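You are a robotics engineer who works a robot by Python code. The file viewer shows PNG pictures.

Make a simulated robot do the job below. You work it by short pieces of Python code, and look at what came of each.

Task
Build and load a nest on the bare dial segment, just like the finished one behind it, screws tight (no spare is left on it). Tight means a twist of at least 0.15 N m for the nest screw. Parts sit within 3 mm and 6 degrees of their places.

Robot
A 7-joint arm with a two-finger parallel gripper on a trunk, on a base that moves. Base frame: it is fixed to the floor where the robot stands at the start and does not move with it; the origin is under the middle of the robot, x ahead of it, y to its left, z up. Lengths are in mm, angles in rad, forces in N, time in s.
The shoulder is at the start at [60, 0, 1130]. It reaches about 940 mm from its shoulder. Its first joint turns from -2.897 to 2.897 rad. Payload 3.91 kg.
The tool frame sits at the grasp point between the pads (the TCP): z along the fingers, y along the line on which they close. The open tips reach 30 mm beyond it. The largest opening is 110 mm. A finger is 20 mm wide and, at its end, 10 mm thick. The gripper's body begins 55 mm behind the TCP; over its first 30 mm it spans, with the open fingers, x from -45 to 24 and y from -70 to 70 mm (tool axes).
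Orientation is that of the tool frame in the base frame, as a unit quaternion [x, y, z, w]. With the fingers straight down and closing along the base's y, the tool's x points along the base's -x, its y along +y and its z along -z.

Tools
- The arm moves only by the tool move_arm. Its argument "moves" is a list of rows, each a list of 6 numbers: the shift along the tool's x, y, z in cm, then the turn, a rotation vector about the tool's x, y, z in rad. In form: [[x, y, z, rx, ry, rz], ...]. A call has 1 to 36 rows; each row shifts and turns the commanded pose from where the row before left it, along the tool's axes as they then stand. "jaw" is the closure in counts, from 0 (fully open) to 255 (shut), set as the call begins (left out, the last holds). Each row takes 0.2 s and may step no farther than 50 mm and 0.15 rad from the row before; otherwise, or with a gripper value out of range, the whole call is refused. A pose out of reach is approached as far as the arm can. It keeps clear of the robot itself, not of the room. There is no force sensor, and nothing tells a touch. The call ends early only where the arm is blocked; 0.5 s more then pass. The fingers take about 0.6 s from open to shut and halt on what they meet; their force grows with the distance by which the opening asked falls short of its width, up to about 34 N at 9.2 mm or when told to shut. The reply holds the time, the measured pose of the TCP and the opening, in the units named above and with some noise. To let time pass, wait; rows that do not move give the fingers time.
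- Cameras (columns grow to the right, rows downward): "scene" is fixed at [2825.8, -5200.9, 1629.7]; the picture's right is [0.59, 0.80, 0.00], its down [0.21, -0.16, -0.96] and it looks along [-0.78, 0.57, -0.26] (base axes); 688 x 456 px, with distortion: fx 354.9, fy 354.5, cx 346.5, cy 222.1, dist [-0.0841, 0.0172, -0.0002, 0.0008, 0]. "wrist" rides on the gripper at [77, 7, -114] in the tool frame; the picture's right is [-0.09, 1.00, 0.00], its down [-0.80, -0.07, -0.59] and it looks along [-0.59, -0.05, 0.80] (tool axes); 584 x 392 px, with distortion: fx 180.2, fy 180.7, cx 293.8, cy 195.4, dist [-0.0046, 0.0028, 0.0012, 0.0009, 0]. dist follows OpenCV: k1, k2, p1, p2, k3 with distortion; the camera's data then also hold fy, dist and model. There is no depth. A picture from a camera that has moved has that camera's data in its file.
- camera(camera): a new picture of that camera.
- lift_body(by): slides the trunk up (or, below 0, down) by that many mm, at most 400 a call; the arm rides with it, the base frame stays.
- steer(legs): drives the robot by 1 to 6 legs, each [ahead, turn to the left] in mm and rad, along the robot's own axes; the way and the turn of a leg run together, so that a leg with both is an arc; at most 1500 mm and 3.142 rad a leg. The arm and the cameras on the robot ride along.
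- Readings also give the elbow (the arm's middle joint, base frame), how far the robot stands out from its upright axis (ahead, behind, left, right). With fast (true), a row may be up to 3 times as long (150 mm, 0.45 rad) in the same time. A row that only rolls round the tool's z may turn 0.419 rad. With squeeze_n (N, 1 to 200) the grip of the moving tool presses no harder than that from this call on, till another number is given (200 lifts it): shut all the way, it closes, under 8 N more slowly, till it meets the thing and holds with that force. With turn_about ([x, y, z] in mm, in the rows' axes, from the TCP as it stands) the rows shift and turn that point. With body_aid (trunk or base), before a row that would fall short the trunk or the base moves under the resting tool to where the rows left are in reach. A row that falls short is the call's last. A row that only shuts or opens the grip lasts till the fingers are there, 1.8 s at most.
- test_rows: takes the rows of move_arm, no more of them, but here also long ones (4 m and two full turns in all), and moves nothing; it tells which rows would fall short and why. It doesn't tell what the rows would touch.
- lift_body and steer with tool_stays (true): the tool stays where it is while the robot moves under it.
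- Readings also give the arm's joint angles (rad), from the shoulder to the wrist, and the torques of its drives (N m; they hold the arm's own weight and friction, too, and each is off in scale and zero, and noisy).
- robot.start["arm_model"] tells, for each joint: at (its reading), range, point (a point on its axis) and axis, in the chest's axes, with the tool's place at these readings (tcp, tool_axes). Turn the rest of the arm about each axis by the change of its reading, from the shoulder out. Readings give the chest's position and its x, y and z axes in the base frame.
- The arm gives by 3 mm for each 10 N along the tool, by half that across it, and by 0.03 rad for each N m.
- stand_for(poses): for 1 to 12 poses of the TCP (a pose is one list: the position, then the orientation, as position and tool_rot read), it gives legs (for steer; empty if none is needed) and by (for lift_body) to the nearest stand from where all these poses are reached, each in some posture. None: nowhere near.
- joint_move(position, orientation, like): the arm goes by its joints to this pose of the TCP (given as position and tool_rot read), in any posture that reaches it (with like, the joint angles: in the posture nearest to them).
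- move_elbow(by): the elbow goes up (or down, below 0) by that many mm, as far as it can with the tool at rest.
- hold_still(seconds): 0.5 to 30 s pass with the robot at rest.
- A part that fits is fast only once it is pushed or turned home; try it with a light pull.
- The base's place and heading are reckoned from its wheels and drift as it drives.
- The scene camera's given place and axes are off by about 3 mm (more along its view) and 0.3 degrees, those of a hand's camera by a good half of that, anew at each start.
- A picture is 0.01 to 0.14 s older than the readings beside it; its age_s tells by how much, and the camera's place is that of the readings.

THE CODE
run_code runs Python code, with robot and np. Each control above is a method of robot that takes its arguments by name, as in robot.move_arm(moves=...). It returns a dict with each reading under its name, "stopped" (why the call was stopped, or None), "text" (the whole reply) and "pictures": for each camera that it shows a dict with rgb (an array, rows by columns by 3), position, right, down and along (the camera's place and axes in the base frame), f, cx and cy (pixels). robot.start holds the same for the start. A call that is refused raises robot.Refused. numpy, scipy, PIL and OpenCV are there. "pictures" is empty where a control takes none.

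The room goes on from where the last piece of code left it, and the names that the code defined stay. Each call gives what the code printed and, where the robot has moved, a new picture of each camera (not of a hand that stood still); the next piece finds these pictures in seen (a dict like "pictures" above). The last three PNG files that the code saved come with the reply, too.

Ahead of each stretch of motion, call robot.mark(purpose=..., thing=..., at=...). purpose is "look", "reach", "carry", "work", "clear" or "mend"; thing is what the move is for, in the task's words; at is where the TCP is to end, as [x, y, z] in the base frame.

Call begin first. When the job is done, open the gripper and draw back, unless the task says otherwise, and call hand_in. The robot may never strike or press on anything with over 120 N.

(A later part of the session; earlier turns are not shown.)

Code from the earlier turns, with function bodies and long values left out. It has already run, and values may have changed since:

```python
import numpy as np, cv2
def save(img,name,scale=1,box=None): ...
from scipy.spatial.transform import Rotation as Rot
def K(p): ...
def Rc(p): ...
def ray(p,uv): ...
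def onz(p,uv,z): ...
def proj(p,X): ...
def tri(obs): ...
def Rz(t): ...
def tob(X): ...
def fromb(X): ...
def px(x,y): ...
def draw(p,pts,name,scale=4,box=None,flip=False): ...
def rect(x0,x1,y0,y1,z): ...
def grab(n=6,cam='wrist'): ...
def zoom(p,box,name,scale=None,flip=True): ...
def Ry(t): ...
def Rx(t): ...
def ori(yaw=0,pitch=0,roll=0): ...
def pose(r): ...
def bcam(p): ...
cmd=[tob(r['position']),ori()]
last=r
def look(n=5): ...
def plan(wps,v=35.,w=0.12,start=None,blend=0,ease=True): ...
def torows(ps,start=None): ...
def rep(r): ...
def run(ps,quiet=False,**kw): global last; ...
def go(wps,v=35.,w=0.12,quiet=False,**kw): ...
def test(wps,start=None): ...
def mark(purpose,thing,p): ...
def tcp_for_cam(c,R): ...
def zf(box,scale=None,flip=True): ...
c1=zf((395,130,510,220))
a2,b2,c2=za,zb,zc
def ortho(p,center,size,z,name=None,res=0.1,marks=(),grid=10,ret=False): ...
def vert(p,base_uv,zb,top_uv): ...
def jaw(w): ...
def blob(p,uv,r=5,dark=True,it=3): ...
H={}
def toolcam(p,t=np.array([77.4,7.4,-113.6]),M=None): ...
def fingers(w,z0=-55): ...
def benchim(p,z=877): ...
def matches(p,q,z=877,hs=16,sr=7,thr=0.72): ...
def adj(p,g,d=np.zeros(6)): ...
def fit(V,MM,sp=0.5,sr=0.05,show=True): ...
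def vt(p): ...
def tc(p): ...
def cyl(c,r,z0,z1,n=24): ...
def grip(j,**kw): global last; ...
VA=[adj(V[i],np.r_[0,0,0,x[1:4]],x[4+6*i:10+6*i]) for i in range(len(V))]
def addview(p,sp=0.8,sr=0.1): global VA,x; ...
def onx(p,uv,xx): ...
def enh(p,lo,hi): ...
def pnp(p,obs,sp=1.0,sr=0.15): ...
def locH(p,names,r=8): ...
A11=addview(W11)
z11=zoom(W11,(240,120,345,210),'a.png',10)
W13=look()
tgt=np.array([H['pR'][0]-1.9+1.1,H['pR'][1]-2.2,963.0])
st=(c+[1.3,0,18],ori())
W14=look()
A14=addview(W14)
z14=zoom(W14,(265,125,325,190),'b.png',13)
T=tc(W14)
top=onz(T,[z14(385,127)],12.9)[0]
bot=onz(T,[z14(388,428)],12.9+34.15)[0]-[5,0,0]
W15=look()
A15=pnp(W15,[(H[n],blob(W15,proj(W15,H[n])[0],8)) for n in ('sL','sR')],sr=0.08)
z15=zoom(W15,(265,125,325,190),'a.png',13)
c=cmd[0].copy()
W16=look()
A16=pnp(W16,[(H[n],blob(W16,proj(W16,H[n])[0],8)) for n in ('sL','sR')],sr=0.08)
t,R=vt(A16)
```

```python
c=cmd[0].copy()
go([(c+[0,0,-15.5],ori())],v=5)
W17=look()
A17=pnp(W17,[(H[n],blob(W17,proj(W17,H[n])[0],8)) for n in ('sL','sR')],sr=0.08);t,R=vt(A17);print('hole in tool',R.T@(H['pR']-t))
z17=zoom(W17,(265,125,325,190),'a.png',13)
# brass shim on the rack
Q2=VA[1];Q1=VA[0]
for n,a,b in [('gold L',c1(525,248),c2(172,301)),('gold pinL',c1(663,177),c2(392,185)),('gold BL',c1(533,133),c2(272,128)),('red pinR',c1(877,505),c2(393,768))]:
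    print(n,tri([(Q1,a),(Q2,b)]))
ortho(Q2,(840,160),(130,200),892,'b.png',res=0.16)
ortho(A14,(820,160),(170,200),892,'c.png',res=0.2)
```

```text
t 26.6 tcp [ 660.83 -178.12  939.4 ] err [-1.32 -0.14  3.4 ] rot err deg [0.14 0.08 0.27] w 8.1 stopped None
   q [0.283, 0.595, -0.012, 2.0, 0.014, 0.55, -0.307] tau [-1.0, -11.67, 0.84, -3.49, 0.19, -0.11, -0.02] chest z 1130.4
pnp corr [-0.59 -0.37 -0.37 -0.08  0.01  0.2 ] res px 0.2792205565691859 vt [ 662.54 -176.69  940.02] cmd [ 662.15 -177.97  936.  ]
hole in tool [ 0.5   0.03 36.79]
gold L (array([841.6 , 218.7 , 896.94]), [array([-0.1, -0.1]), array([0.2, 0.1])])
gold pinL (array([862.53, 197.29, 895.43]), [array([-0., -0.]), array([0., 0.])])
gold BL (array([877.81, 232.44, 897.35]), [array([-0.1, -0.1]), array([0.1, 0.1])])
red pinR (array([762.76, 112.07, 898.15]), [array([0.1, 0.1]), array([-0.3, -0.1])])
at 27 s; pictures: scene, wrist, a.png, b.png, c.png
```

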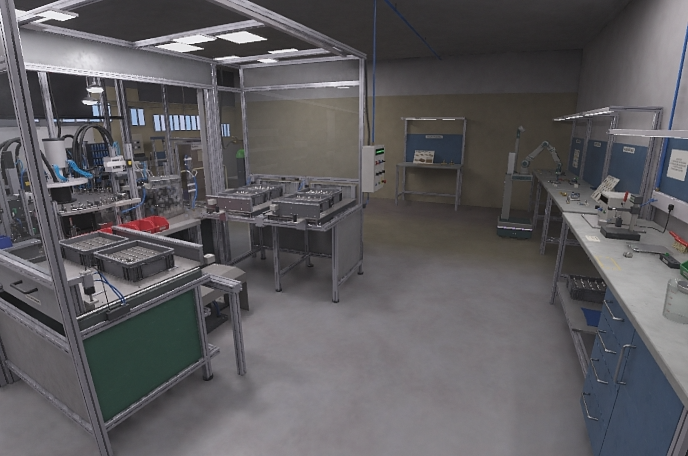

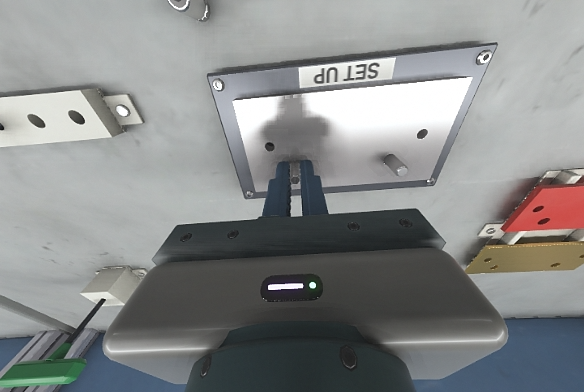

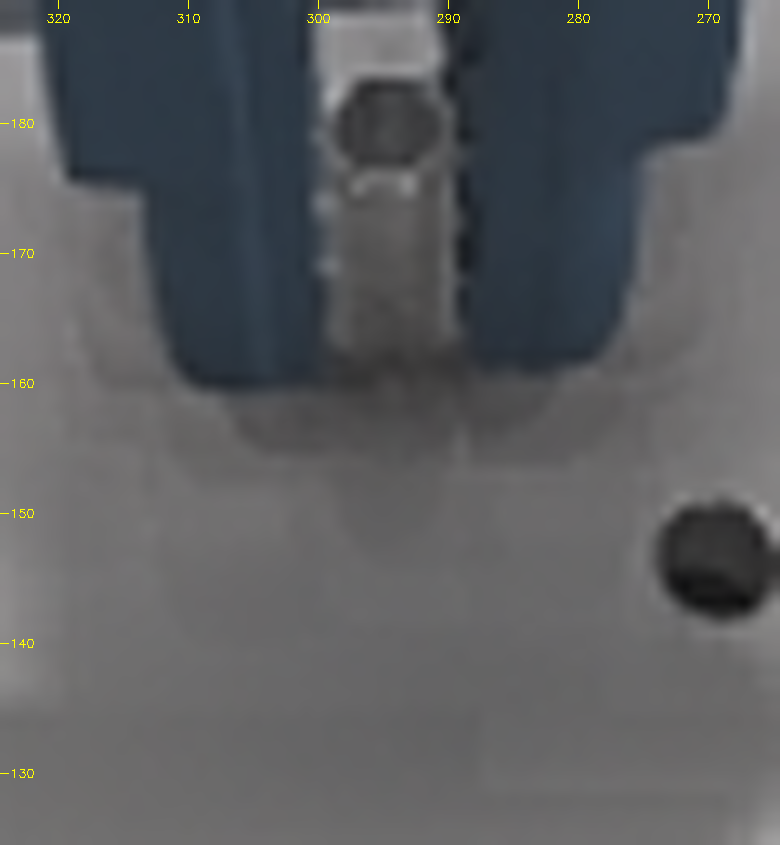

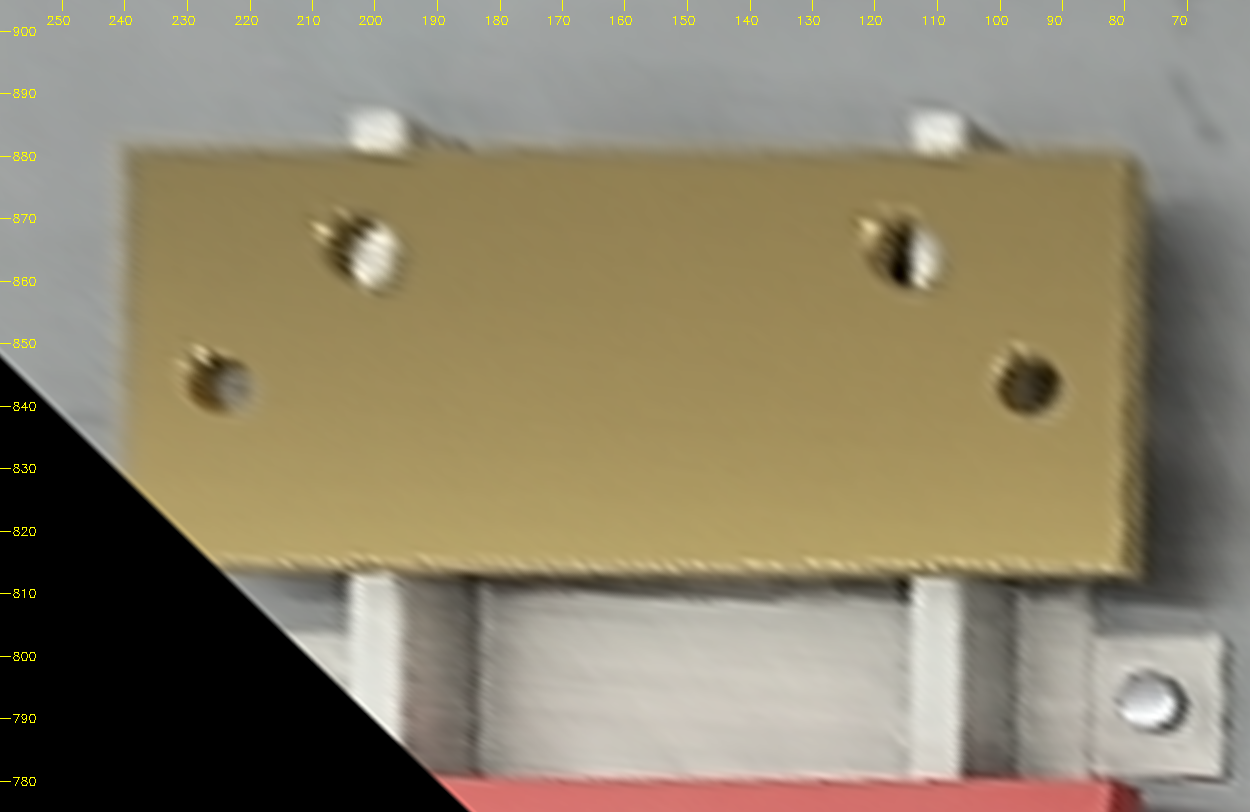

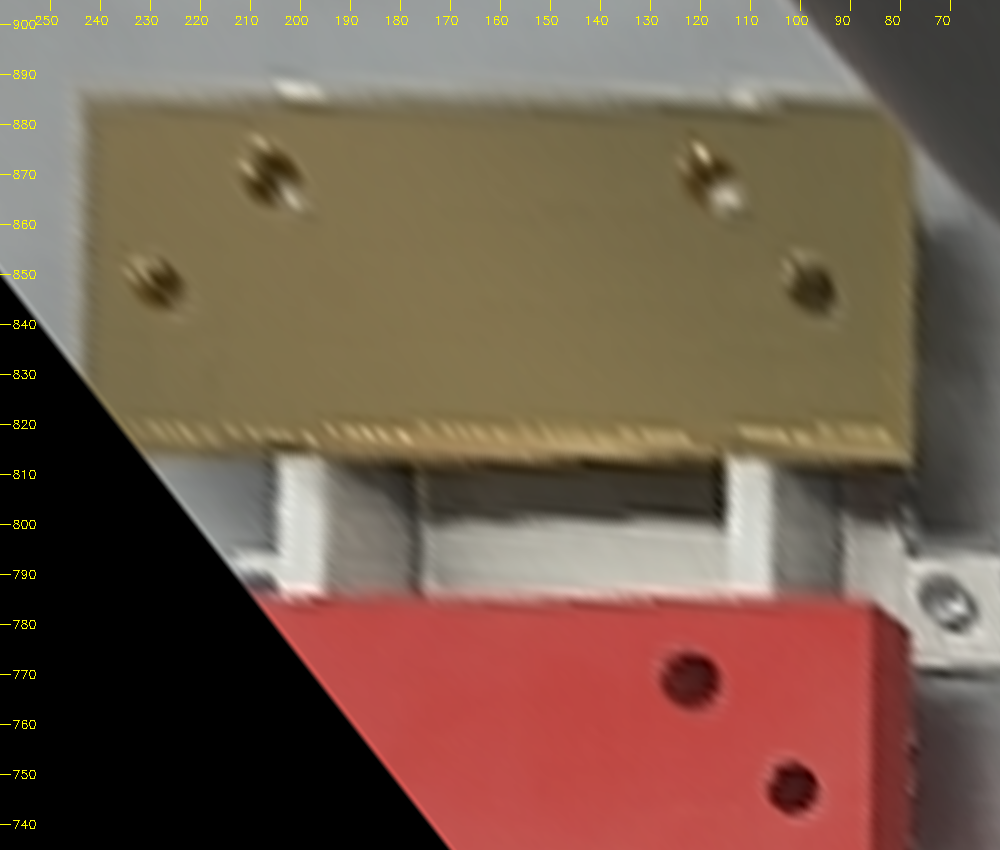

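```python
c=cmd[0].copy()
mark("clear","second dowel pin",c+[0,0,35])
run([(c,ori())]+plan([(c+[0,0,36],ori())],v=20,ease=False),jaw=jaw(30),quiet=True)
tgt=np.array([845.,154,965])
mark("reach","brass shim",[845,154,919.5])
go([(c+[25,45,62],ori(14)),(tgt+[-20,-35,25],ori(80)),(tgt,ori(90))],v=45,w=0.145,jaw=jaw(86))
W18=look()
A18=addview(W18)
ortho(A18,(835,155),(130,200),895.5,'a.png',res=0.16)
```

```text
t 30.8 tcp [844.7  152.64 962.  ] err [-0.3  -1.36 -3.  ] rot err deg [-0.27  0.24  0.02] w 86.2 stopped None
   q [-0.127, 0.993, 0.358, 1.147, -0.347, 1.065, -1.066] tau [-0.69, -21.07, 3.56, -8.66, 0.11, 0.03, 0.03] chest z 1129.5
matches 176 z 877.2718680798948 corr [ 2.26 -0.87 -0.53 -0.1  -0.04  0.06] vt [846.48 153.57 962.06] raw [844.3  154.58 962.69] read [844.7  152.64 962.  ] cmd [845. 154. 965.]
at 31 s; pictures: scene, wrist, a.png
```

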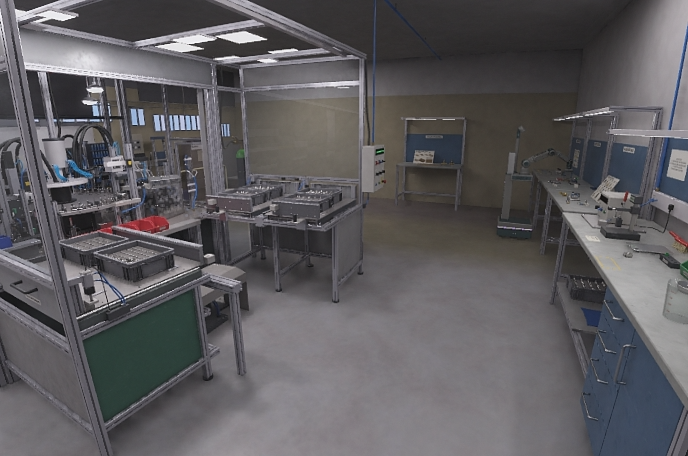

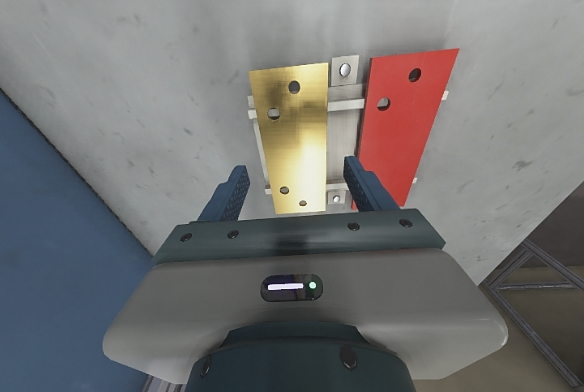

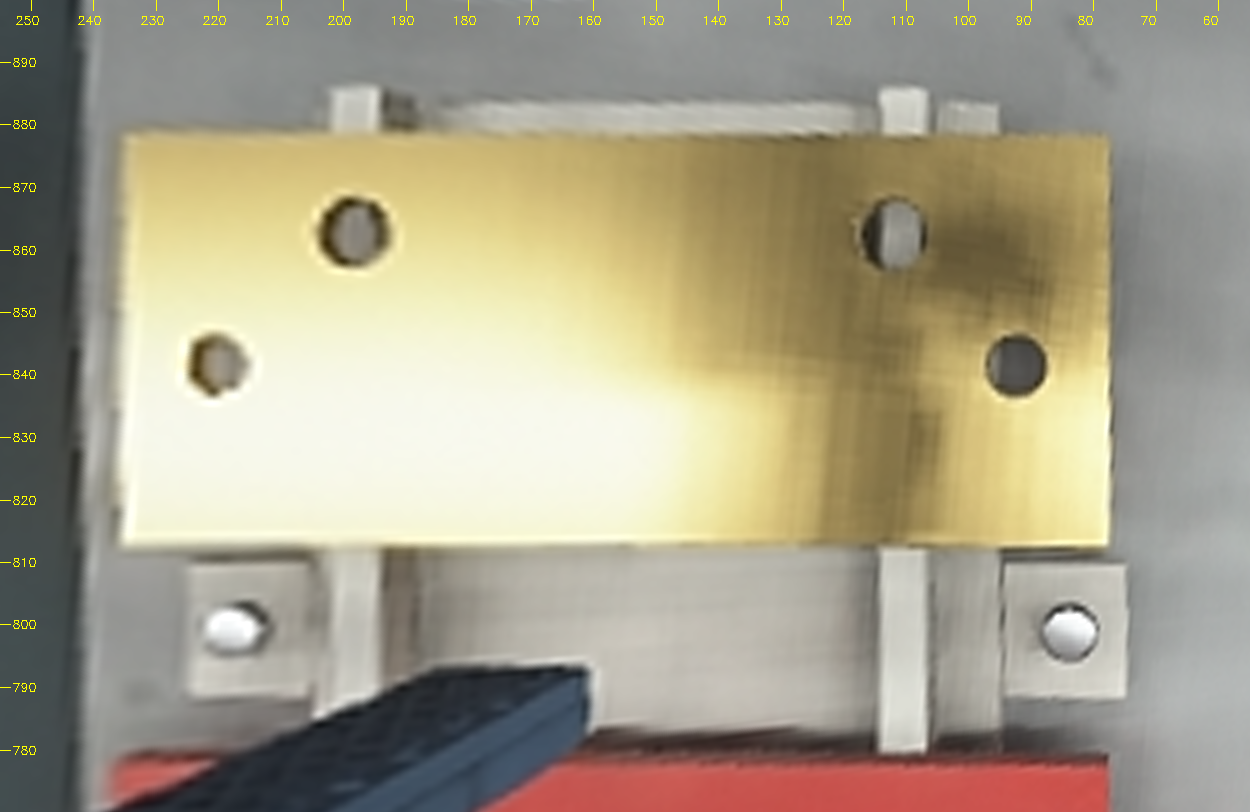

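```python
t,R=vt(A18);print(np.degrees(Rot.from_matrix(R@cmd[1].T).as_rotvec()))
tgt=cmd[0]+(np.array([845.6,155.8,920.0])-t);tgt[2]-=0.8
go([(tgt,ori(90))],v=20)
W19=look();A19=addview(W19)
t,R=vt(A19);print(np.degrees(Rot.from_matrix(R@cmd[1].T).as_rotvec()))
ortho(A19,(835,155),(130,200),896,'a.png',res=0.16)
```

```text
[-0.36  0.32 -0.06]
t 31.9 tcp [843.8  157.73 920.4 ] err [-0.32  1.5  -1.74] rot err deg [-0.16  0.04 -0.13] w 86.2 stopped None
   q [-0.141, 1.052, 0.342, 1.152, -0.36, 0.997, -1.049] tau [-0.95, -21.13, 3.04, -8.71, 0.0, -0.01, 0.03] chest z 1129.4
matches 261 z 877.2394914672147 corr [ 1.66 -1.11  0.45 -0.17 -0.1   0.1 ] vt [844.53 158.33 920.57] raw [842.97 159.68 920.28] read [843.8  157.73 920.4 ] cmd [844.12 156.23 922.14]
[-0.28  0.2  -0.1 ]
at 32 s; pictures: scene, wrist, a.png
```

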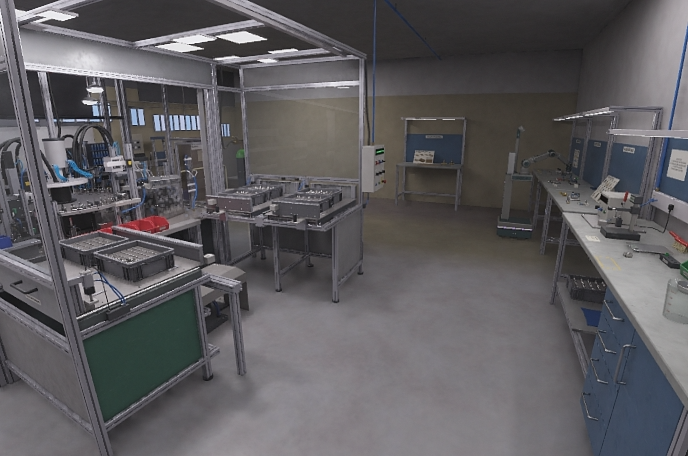

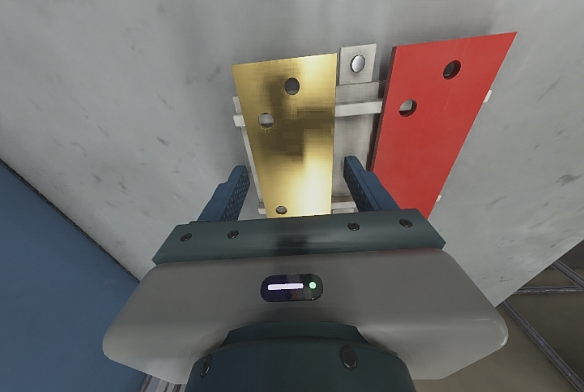

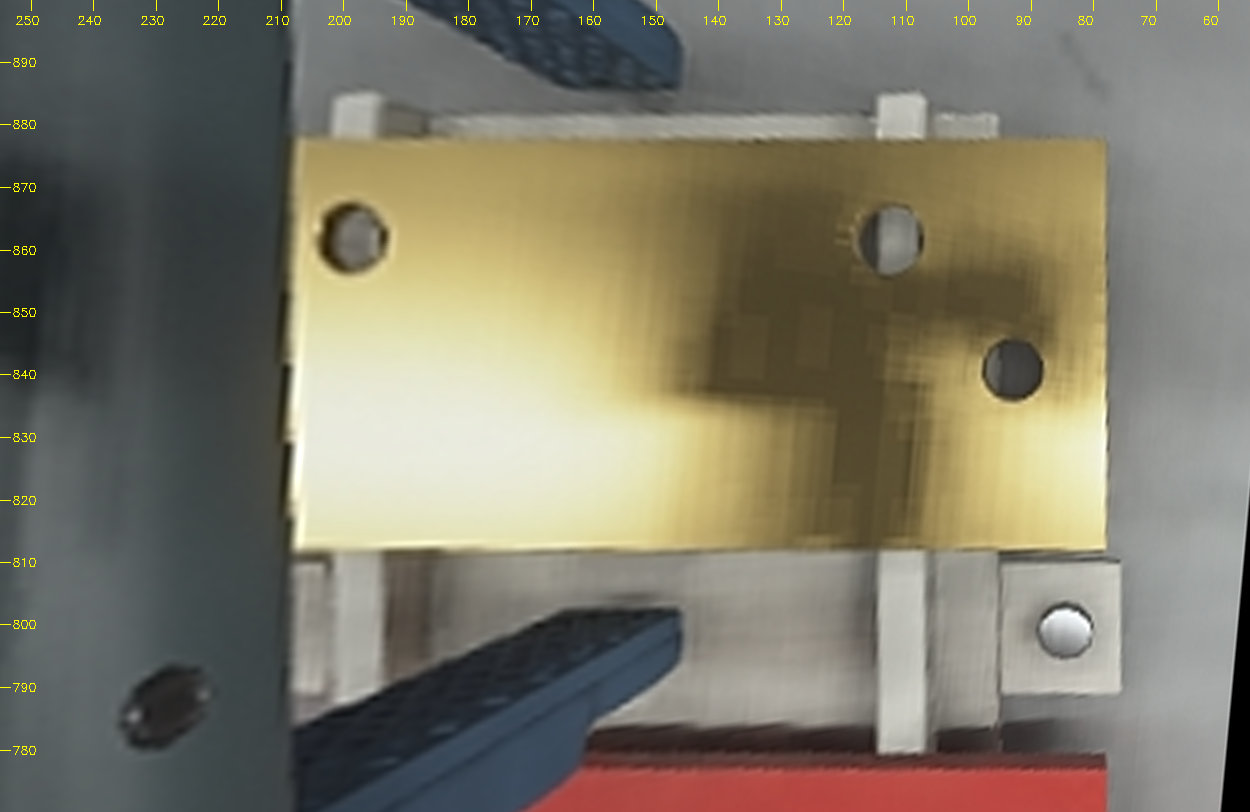

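```python
grip(255)
W20=look()
c=cmd[0].copy()
tgt=np.array([662.2-17.0-0.5,-133.6+3.0-1.0,964.0])
mark("carry","brass shim",[tgt[0],tgt[1],934])
st=(c+[0,0,14],ori(90))
run([(c+[0,0,4],ori(90)),st]+plan([(c+[-12,-5,45],ori(90)),(c+[-70,-70,62],ori(90)),(tgt+[8,20,16],ori(90)),(tgt,ori(90))],v=38,start=st))
W21=look();A21=addview(W21)
save(np.hstack([W20['rgb'][40:225,215:365],W21['rgb'][40:225,215:365]])[::-1,::-1],'a.png',4.5)
```

```text
t 33.0 tcp [843.49 157.8  920.4 ] err [-0.63  1.57 -1.74] rot err deg [-0.31  0.09 -0.13] w 65.6 stopped None
   q [-0.141, 1.052, 0.342, 1.154, -0.36, 0.995, -1.049] tau [-1.62, -21.04, 2.58, -9.4, -0.03, 0.4, -0.01] chest z 1129.4
t 36.3 tcp [ 641.8  -132.57  960.6 ] err [-2.9  -0.97 -3.4 ] rot err deg [-0.16  0.04 -0.13] w 65.6 stopped None
   q [0.497, 0.522, 0.356, 2.103, -0.333, 0.572, -1.47] tau [-1.47, -15.66, 2.16, -6.86, -0.07, 0.19, 0.0] chest z 1129.4
matches 134 z 877.2431724172549 corr [ 2.62 -2.08  0.53 -0.12 -0.01 -0.01] vt [ 643.43 -131.59  961.54] raw [ 640.98 -129.31  961.16] read [ 641.8  -132.57  960.6 ] cmd [ 644.7 -131.6  964. ]
at 36 s; pictures: scene, wrist, a.png
```

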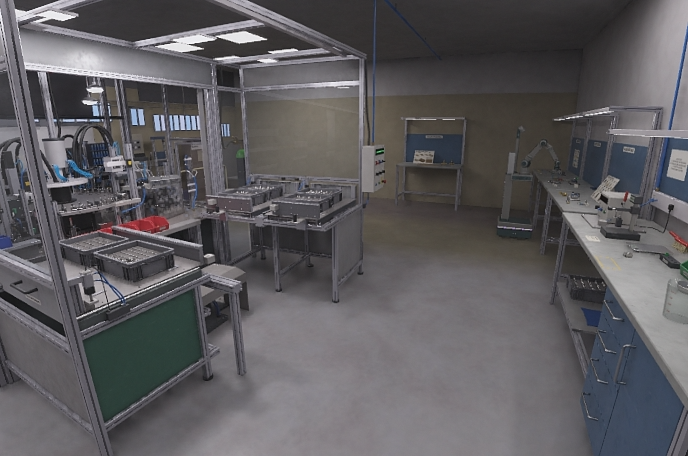

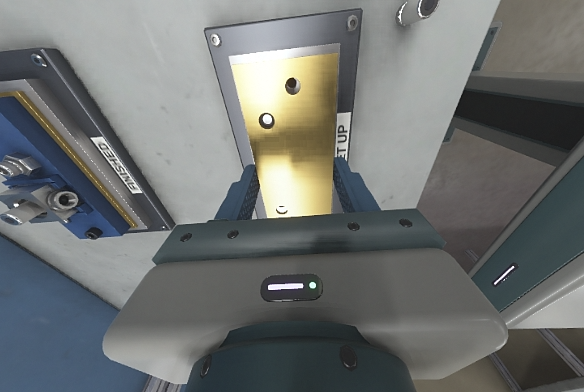

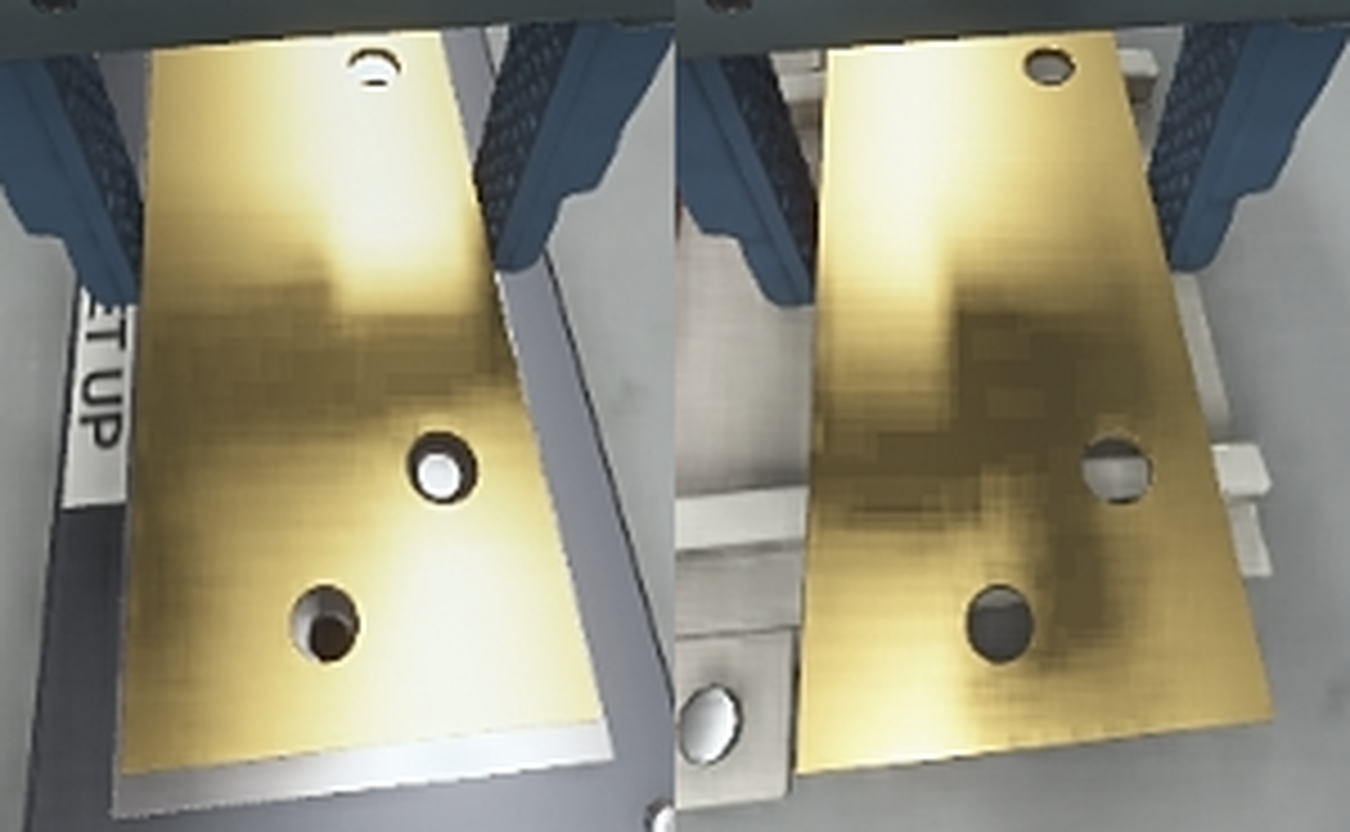

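```python
t,R=vt(A21);zs=t[2]-24.5;print(zs,np.degrees(Rot.from_matrix(R@cmd[1].T).as_rotvec()))
o1=ortho(A21,(655,-177),(50,60),zs,'a.png',res=0.055,marks=[(H['pR'][0],H['pR'][1],5.65)],grid=5)
o2=ortho(A21,(655,-177),(50,60),927.2,'b.png',res=0.055,marks=[(H['pR'][0],H['pR'][1],3.6)],grid=5)
o3=ortho(A21,(650,-133),(100,190),zs,'c.png',res=0.15,marks=[(H[n][0],H[n][1],5.65) for n in H])
print(H)
```

```text
937.0442472839404 [-0.28  0.17 -0.1 ]
{'sL': array([641.15, -69.  , 903.27]), 'pL': array([662.37, -90.68, 903.19]), 'pR': array([ 661.95, -176.57,  903.24]), 'sR': array([ 641.01, -196.52,  903.34])}
at 36 s; pictures: a.png, b.png, c.png
```

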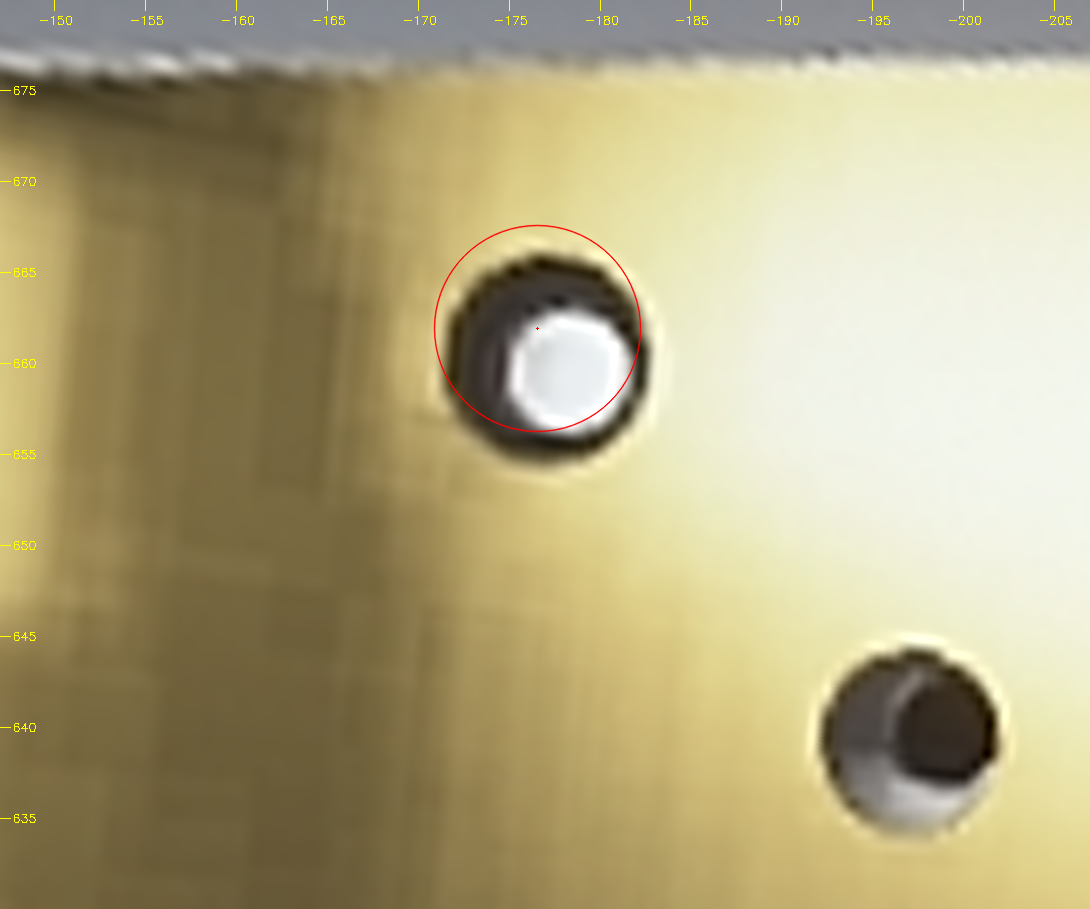

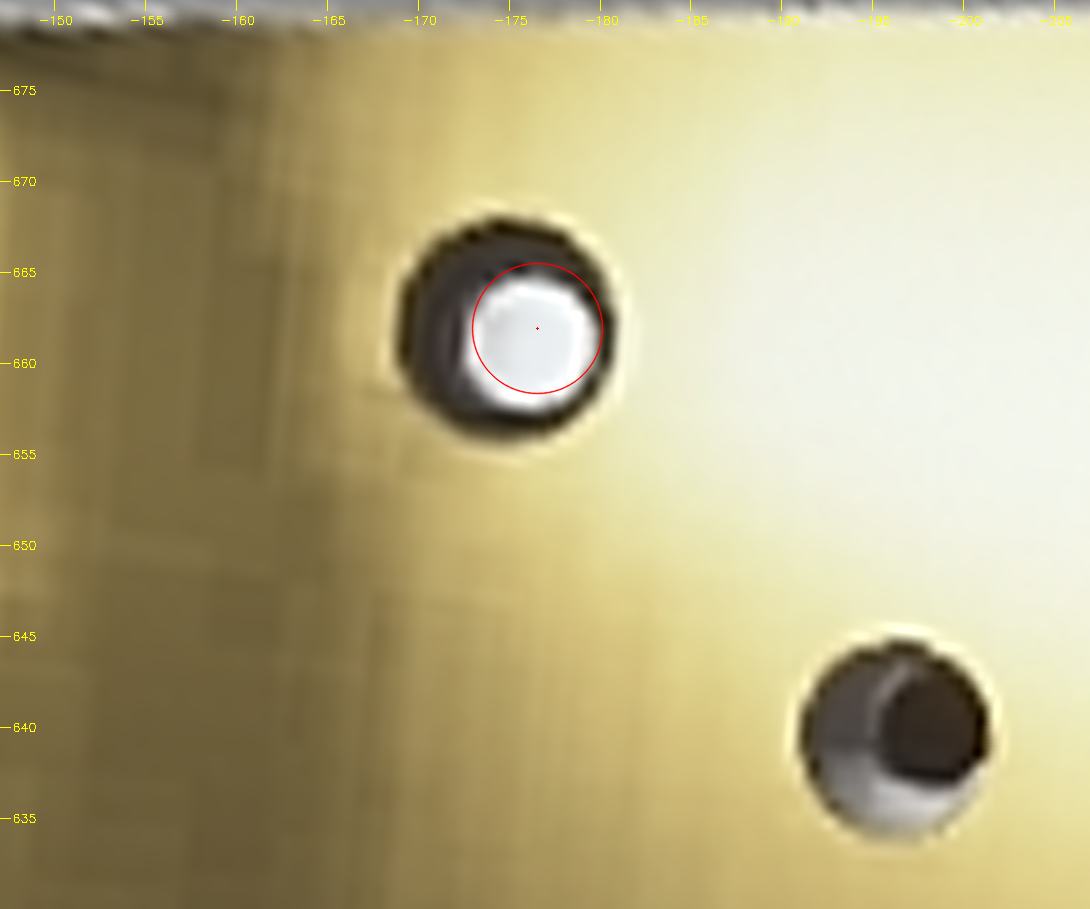

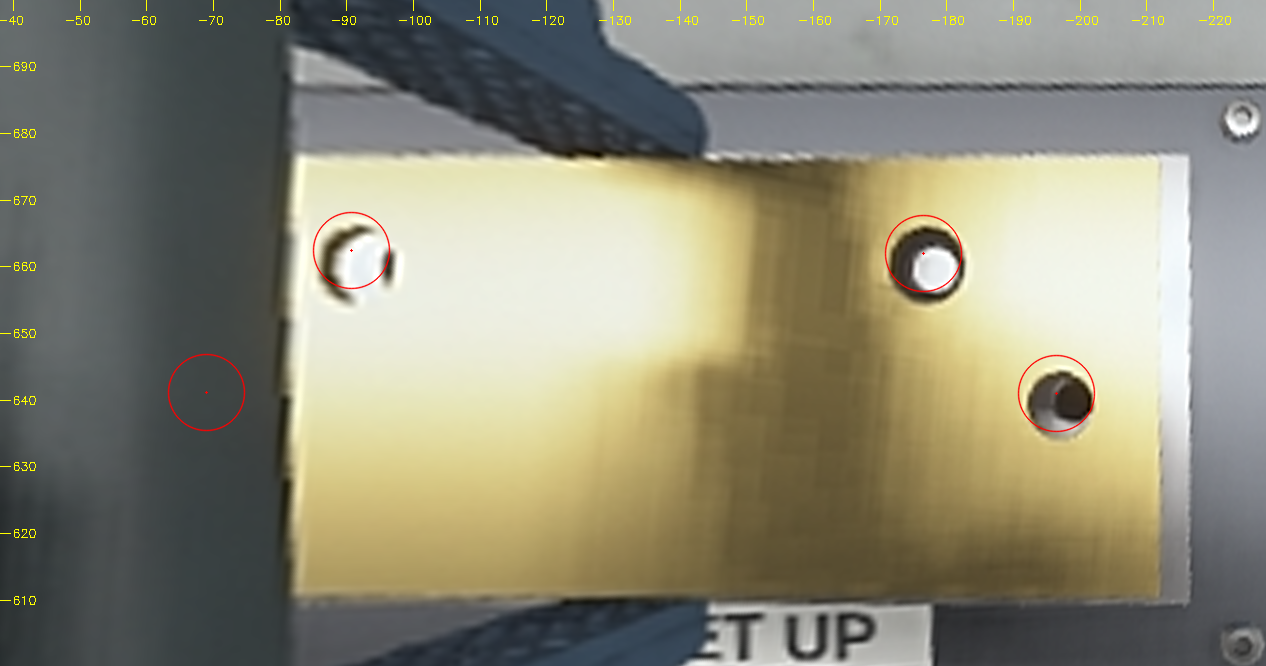

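```python
c=cmd[0].copy();Rr=ori(89.8)
go([(c+[0.9,0.9,-4],Rr),(c+[0.9,0.9,-13],Rr)],v=5)
W22=look()
save(np.hstack([W21['rgb'][40:225,215:365],W22['rgb'][40:225,215:365]])[::-1,::-1],'a.png',4.5)
zp=zoom(W21,(440,0,584,392),'b.png',3,flip=False)
```

```text
t 37.5 tcp [ 645.09 -132.34  949.6 ] err [-0.51 -1.64 -1.4 ] rot err deg [-0.16  0.04  0.07] w 65.6 stopped None
   q [0.482, 0.548, 0.342, 2.098, -0.349, 0.55, -1.454] tau [-0.71, -15.39, 2.47, -7.28, 0.01, 0.15, -0.05] chest z 1129.4
at 37 s; pictures: scene, wrist, a.png, b.png
```

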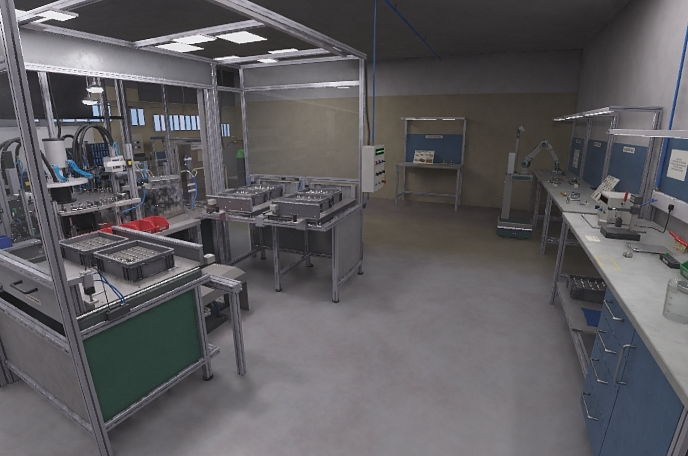

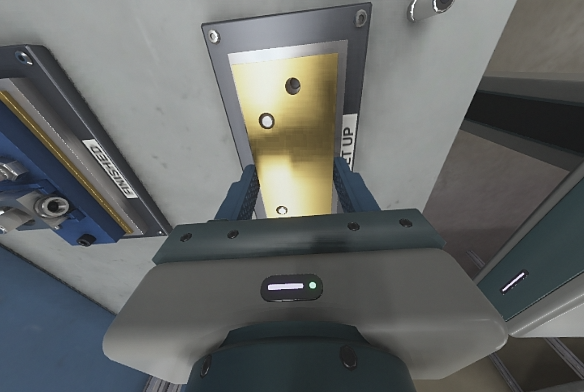

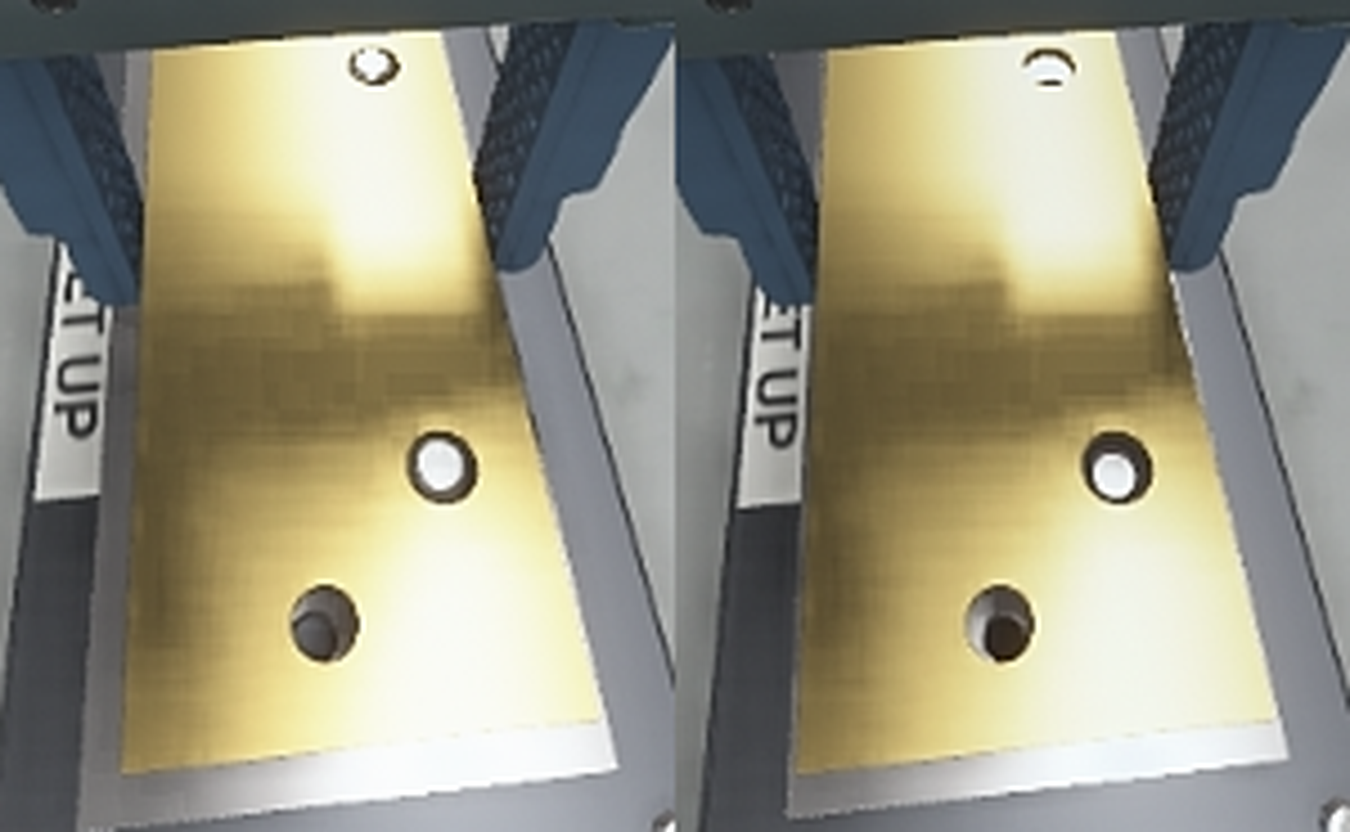

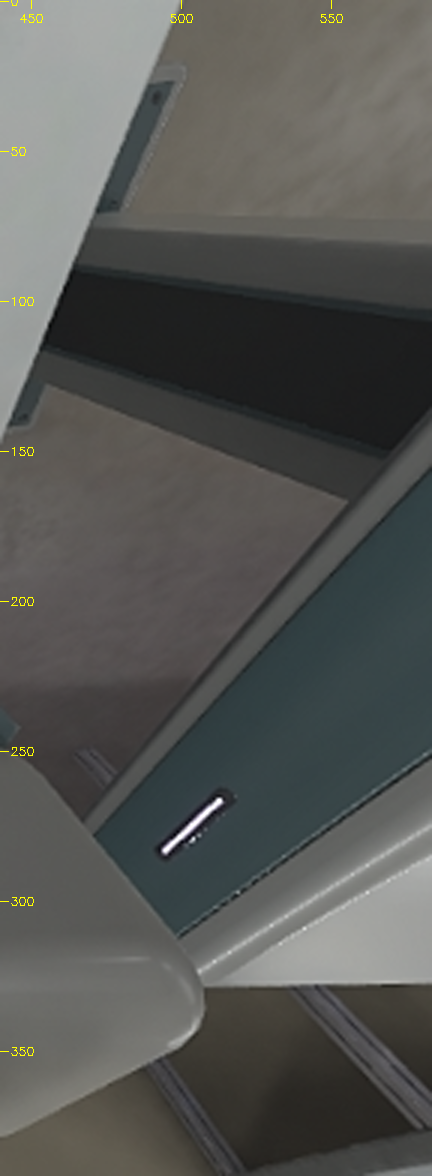

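```python
c=cmd[0].copy()
go([([c[0],c[1],935.2],Rr)],v=6)
W23=look()
c=cmd[0].copy()
mark("clear","brass shim",c+[0,0,60])
run([(c,Rr)]+plan([(c+[0,0,60],Rr)],v=25),jaw=jaw(80))
W24=look()
def ony(p,uv,yy):
    d=ray(p,uv)[0];return p['position']+d*(yy-p['position'][1])/d[1]
led=ony(A21,zp(193,827),-46);print('led',led,pose(last)[0],tob(last['chest position']))
print([onx(A21,zp(u,v),led[0]) for u,v in [(85,830),(350,500),(430,408),(200,975),(430,810)]])
A24=addview(W24)
ortho(A24,(650,-133),(130,220),906,'a.png',res=0.17,marks=[(H[n][0],H[n][1],4.5) for n in H])
```

```text
t 38.5 tcp [ 644.11 -132.8   935.8 ] err [-1.49 -2.1   0.6 ] rot err deg [-0.1  -0.06 -0.03] w 65.6 stopped None
   q [0.464, 0.579, 0.321, 2.1, -0.368, 0.515, -1.435] tau [-1.05, -14.77, 2.71, -6.09, -0.02, -0.19, 0.02] chest z 1129.5
t 40.2 tcp [ 645.47 -129.18  995.  ] err [-0.13  1.52 -0.2 ] rot err deg [-0.3  -0.17 -0.03] w 79.4 stopped None
   q [0.524, 0.456, 0.396, 2.084, -0.291, 0.653, -1.497] tau [-0.23, -13.78, 2.73, -6.35, 0.16, 0.13, -0.02] chest z 1129.4
led [470.2  -46.   990.41] [ 645.47 -129.18  995.  ] [ 162.85  -46.7  1129.4 ]
[array([470.2 , -11.81, 971.98]), array([ 470.2, -138.8,  968.1]), array([ 470.2 , -158.82,  967.96]), array([ 470.2 ,  -10.15, 1014.65]), array([ 470.2 ,  -91.  , 1012.16])]
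matches 192 z 877.324998549388 corr [ 1.12 -0.97 -0.38 -0.09 -0.02  0.04] vt [ 646.18 -128.07  995.17] raw [ 645.28 -126.96  995.67] read [ 645.47 -129.18  995.  ] cmd [ 645.6 -130.7  995.2]
at 40 s; pictures: scene, wrist, a.png
```

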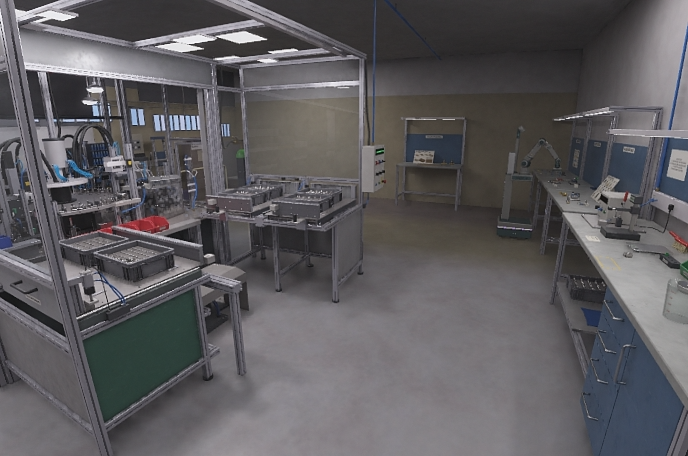

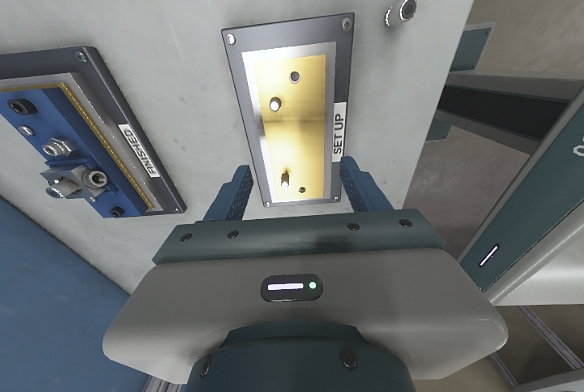

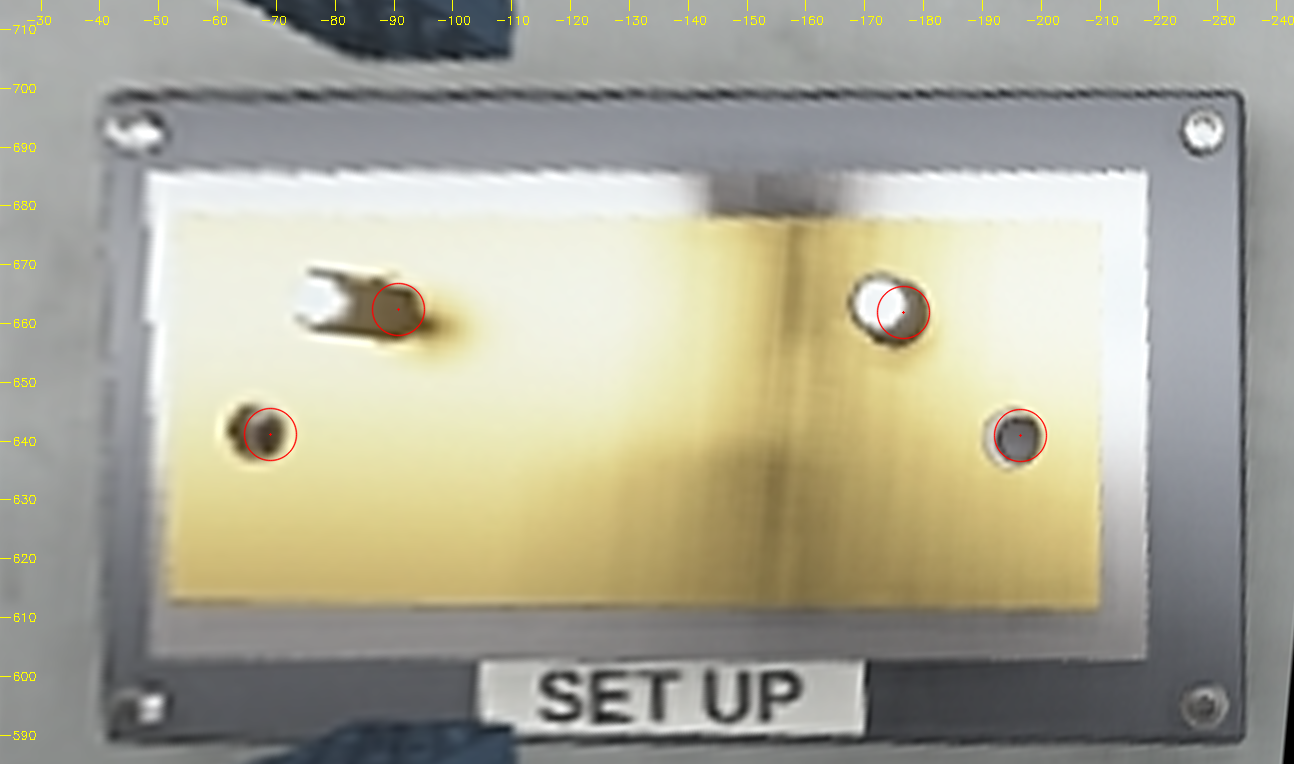

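```python
l1=blob(W21,(504,275),14,dark=False);l2=blob(W24,(489,255),15,dark=False);print(l1,l2)
led,e=tri([(A21,l1),(A24,l2)]);print(led,e)
print([onx(A21,zp(u,v),led[0]) for u,v in [(85,830),(350,500),(430,408),(200,975),(430,810)]])
print([onx(A24,uv,led[0]) for uv in [(455,262),(520,170),(583,100),(503,297),(583,215)]])
# blue nest from W2, W3
Q2,Q3=VA[1],VA[2]
ob=ortho(Q3,(1066,-540),(100,200),896,'b.png',res=0.16)
oc=ortho(Q2,(1066,-540),(100,200),896,'c.png',res=0.16)
od=ortho(Q3,(893,-135),(80,180),922.5,'a.png',res=0.14)
print('wall',onz(Q2,[(100,231),(500,205)],877.3),onz(Q3,[(140,222),(500,199)],877.3))
```

```text
[503.83 275.06] [495.94 258.96]
[256.22 157.37 883.67] [array([ 2.5, -0.1]), array([-2.3,  0.2])]
[array([256.22, 239.81, 839.85]), array([256.22, -49.54, 831.02]), array([256.22, -95.15, 830.69]), array([256.22, 243.58, 937.08]), array([256.22,  59.39, 931.4 ])]
[array([256.22, 250.08, 829.01]), array([256.22, -19.16, 825.  ]), array([ 256.22, -130.36,  835.  ]), array([256.22, 207.92, 935.32]), array([256.22,  -0.23, 920.8 ])]
wall [[1119.87 -736.89  877.3 ]
 [1121.2   362.96  877.3 ]] [[1120.57 -430.31  877.3 ]
 [1122.84  203.39  877.3 ]]
at 40 s; pictures: b.png, c.png, a.png
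```

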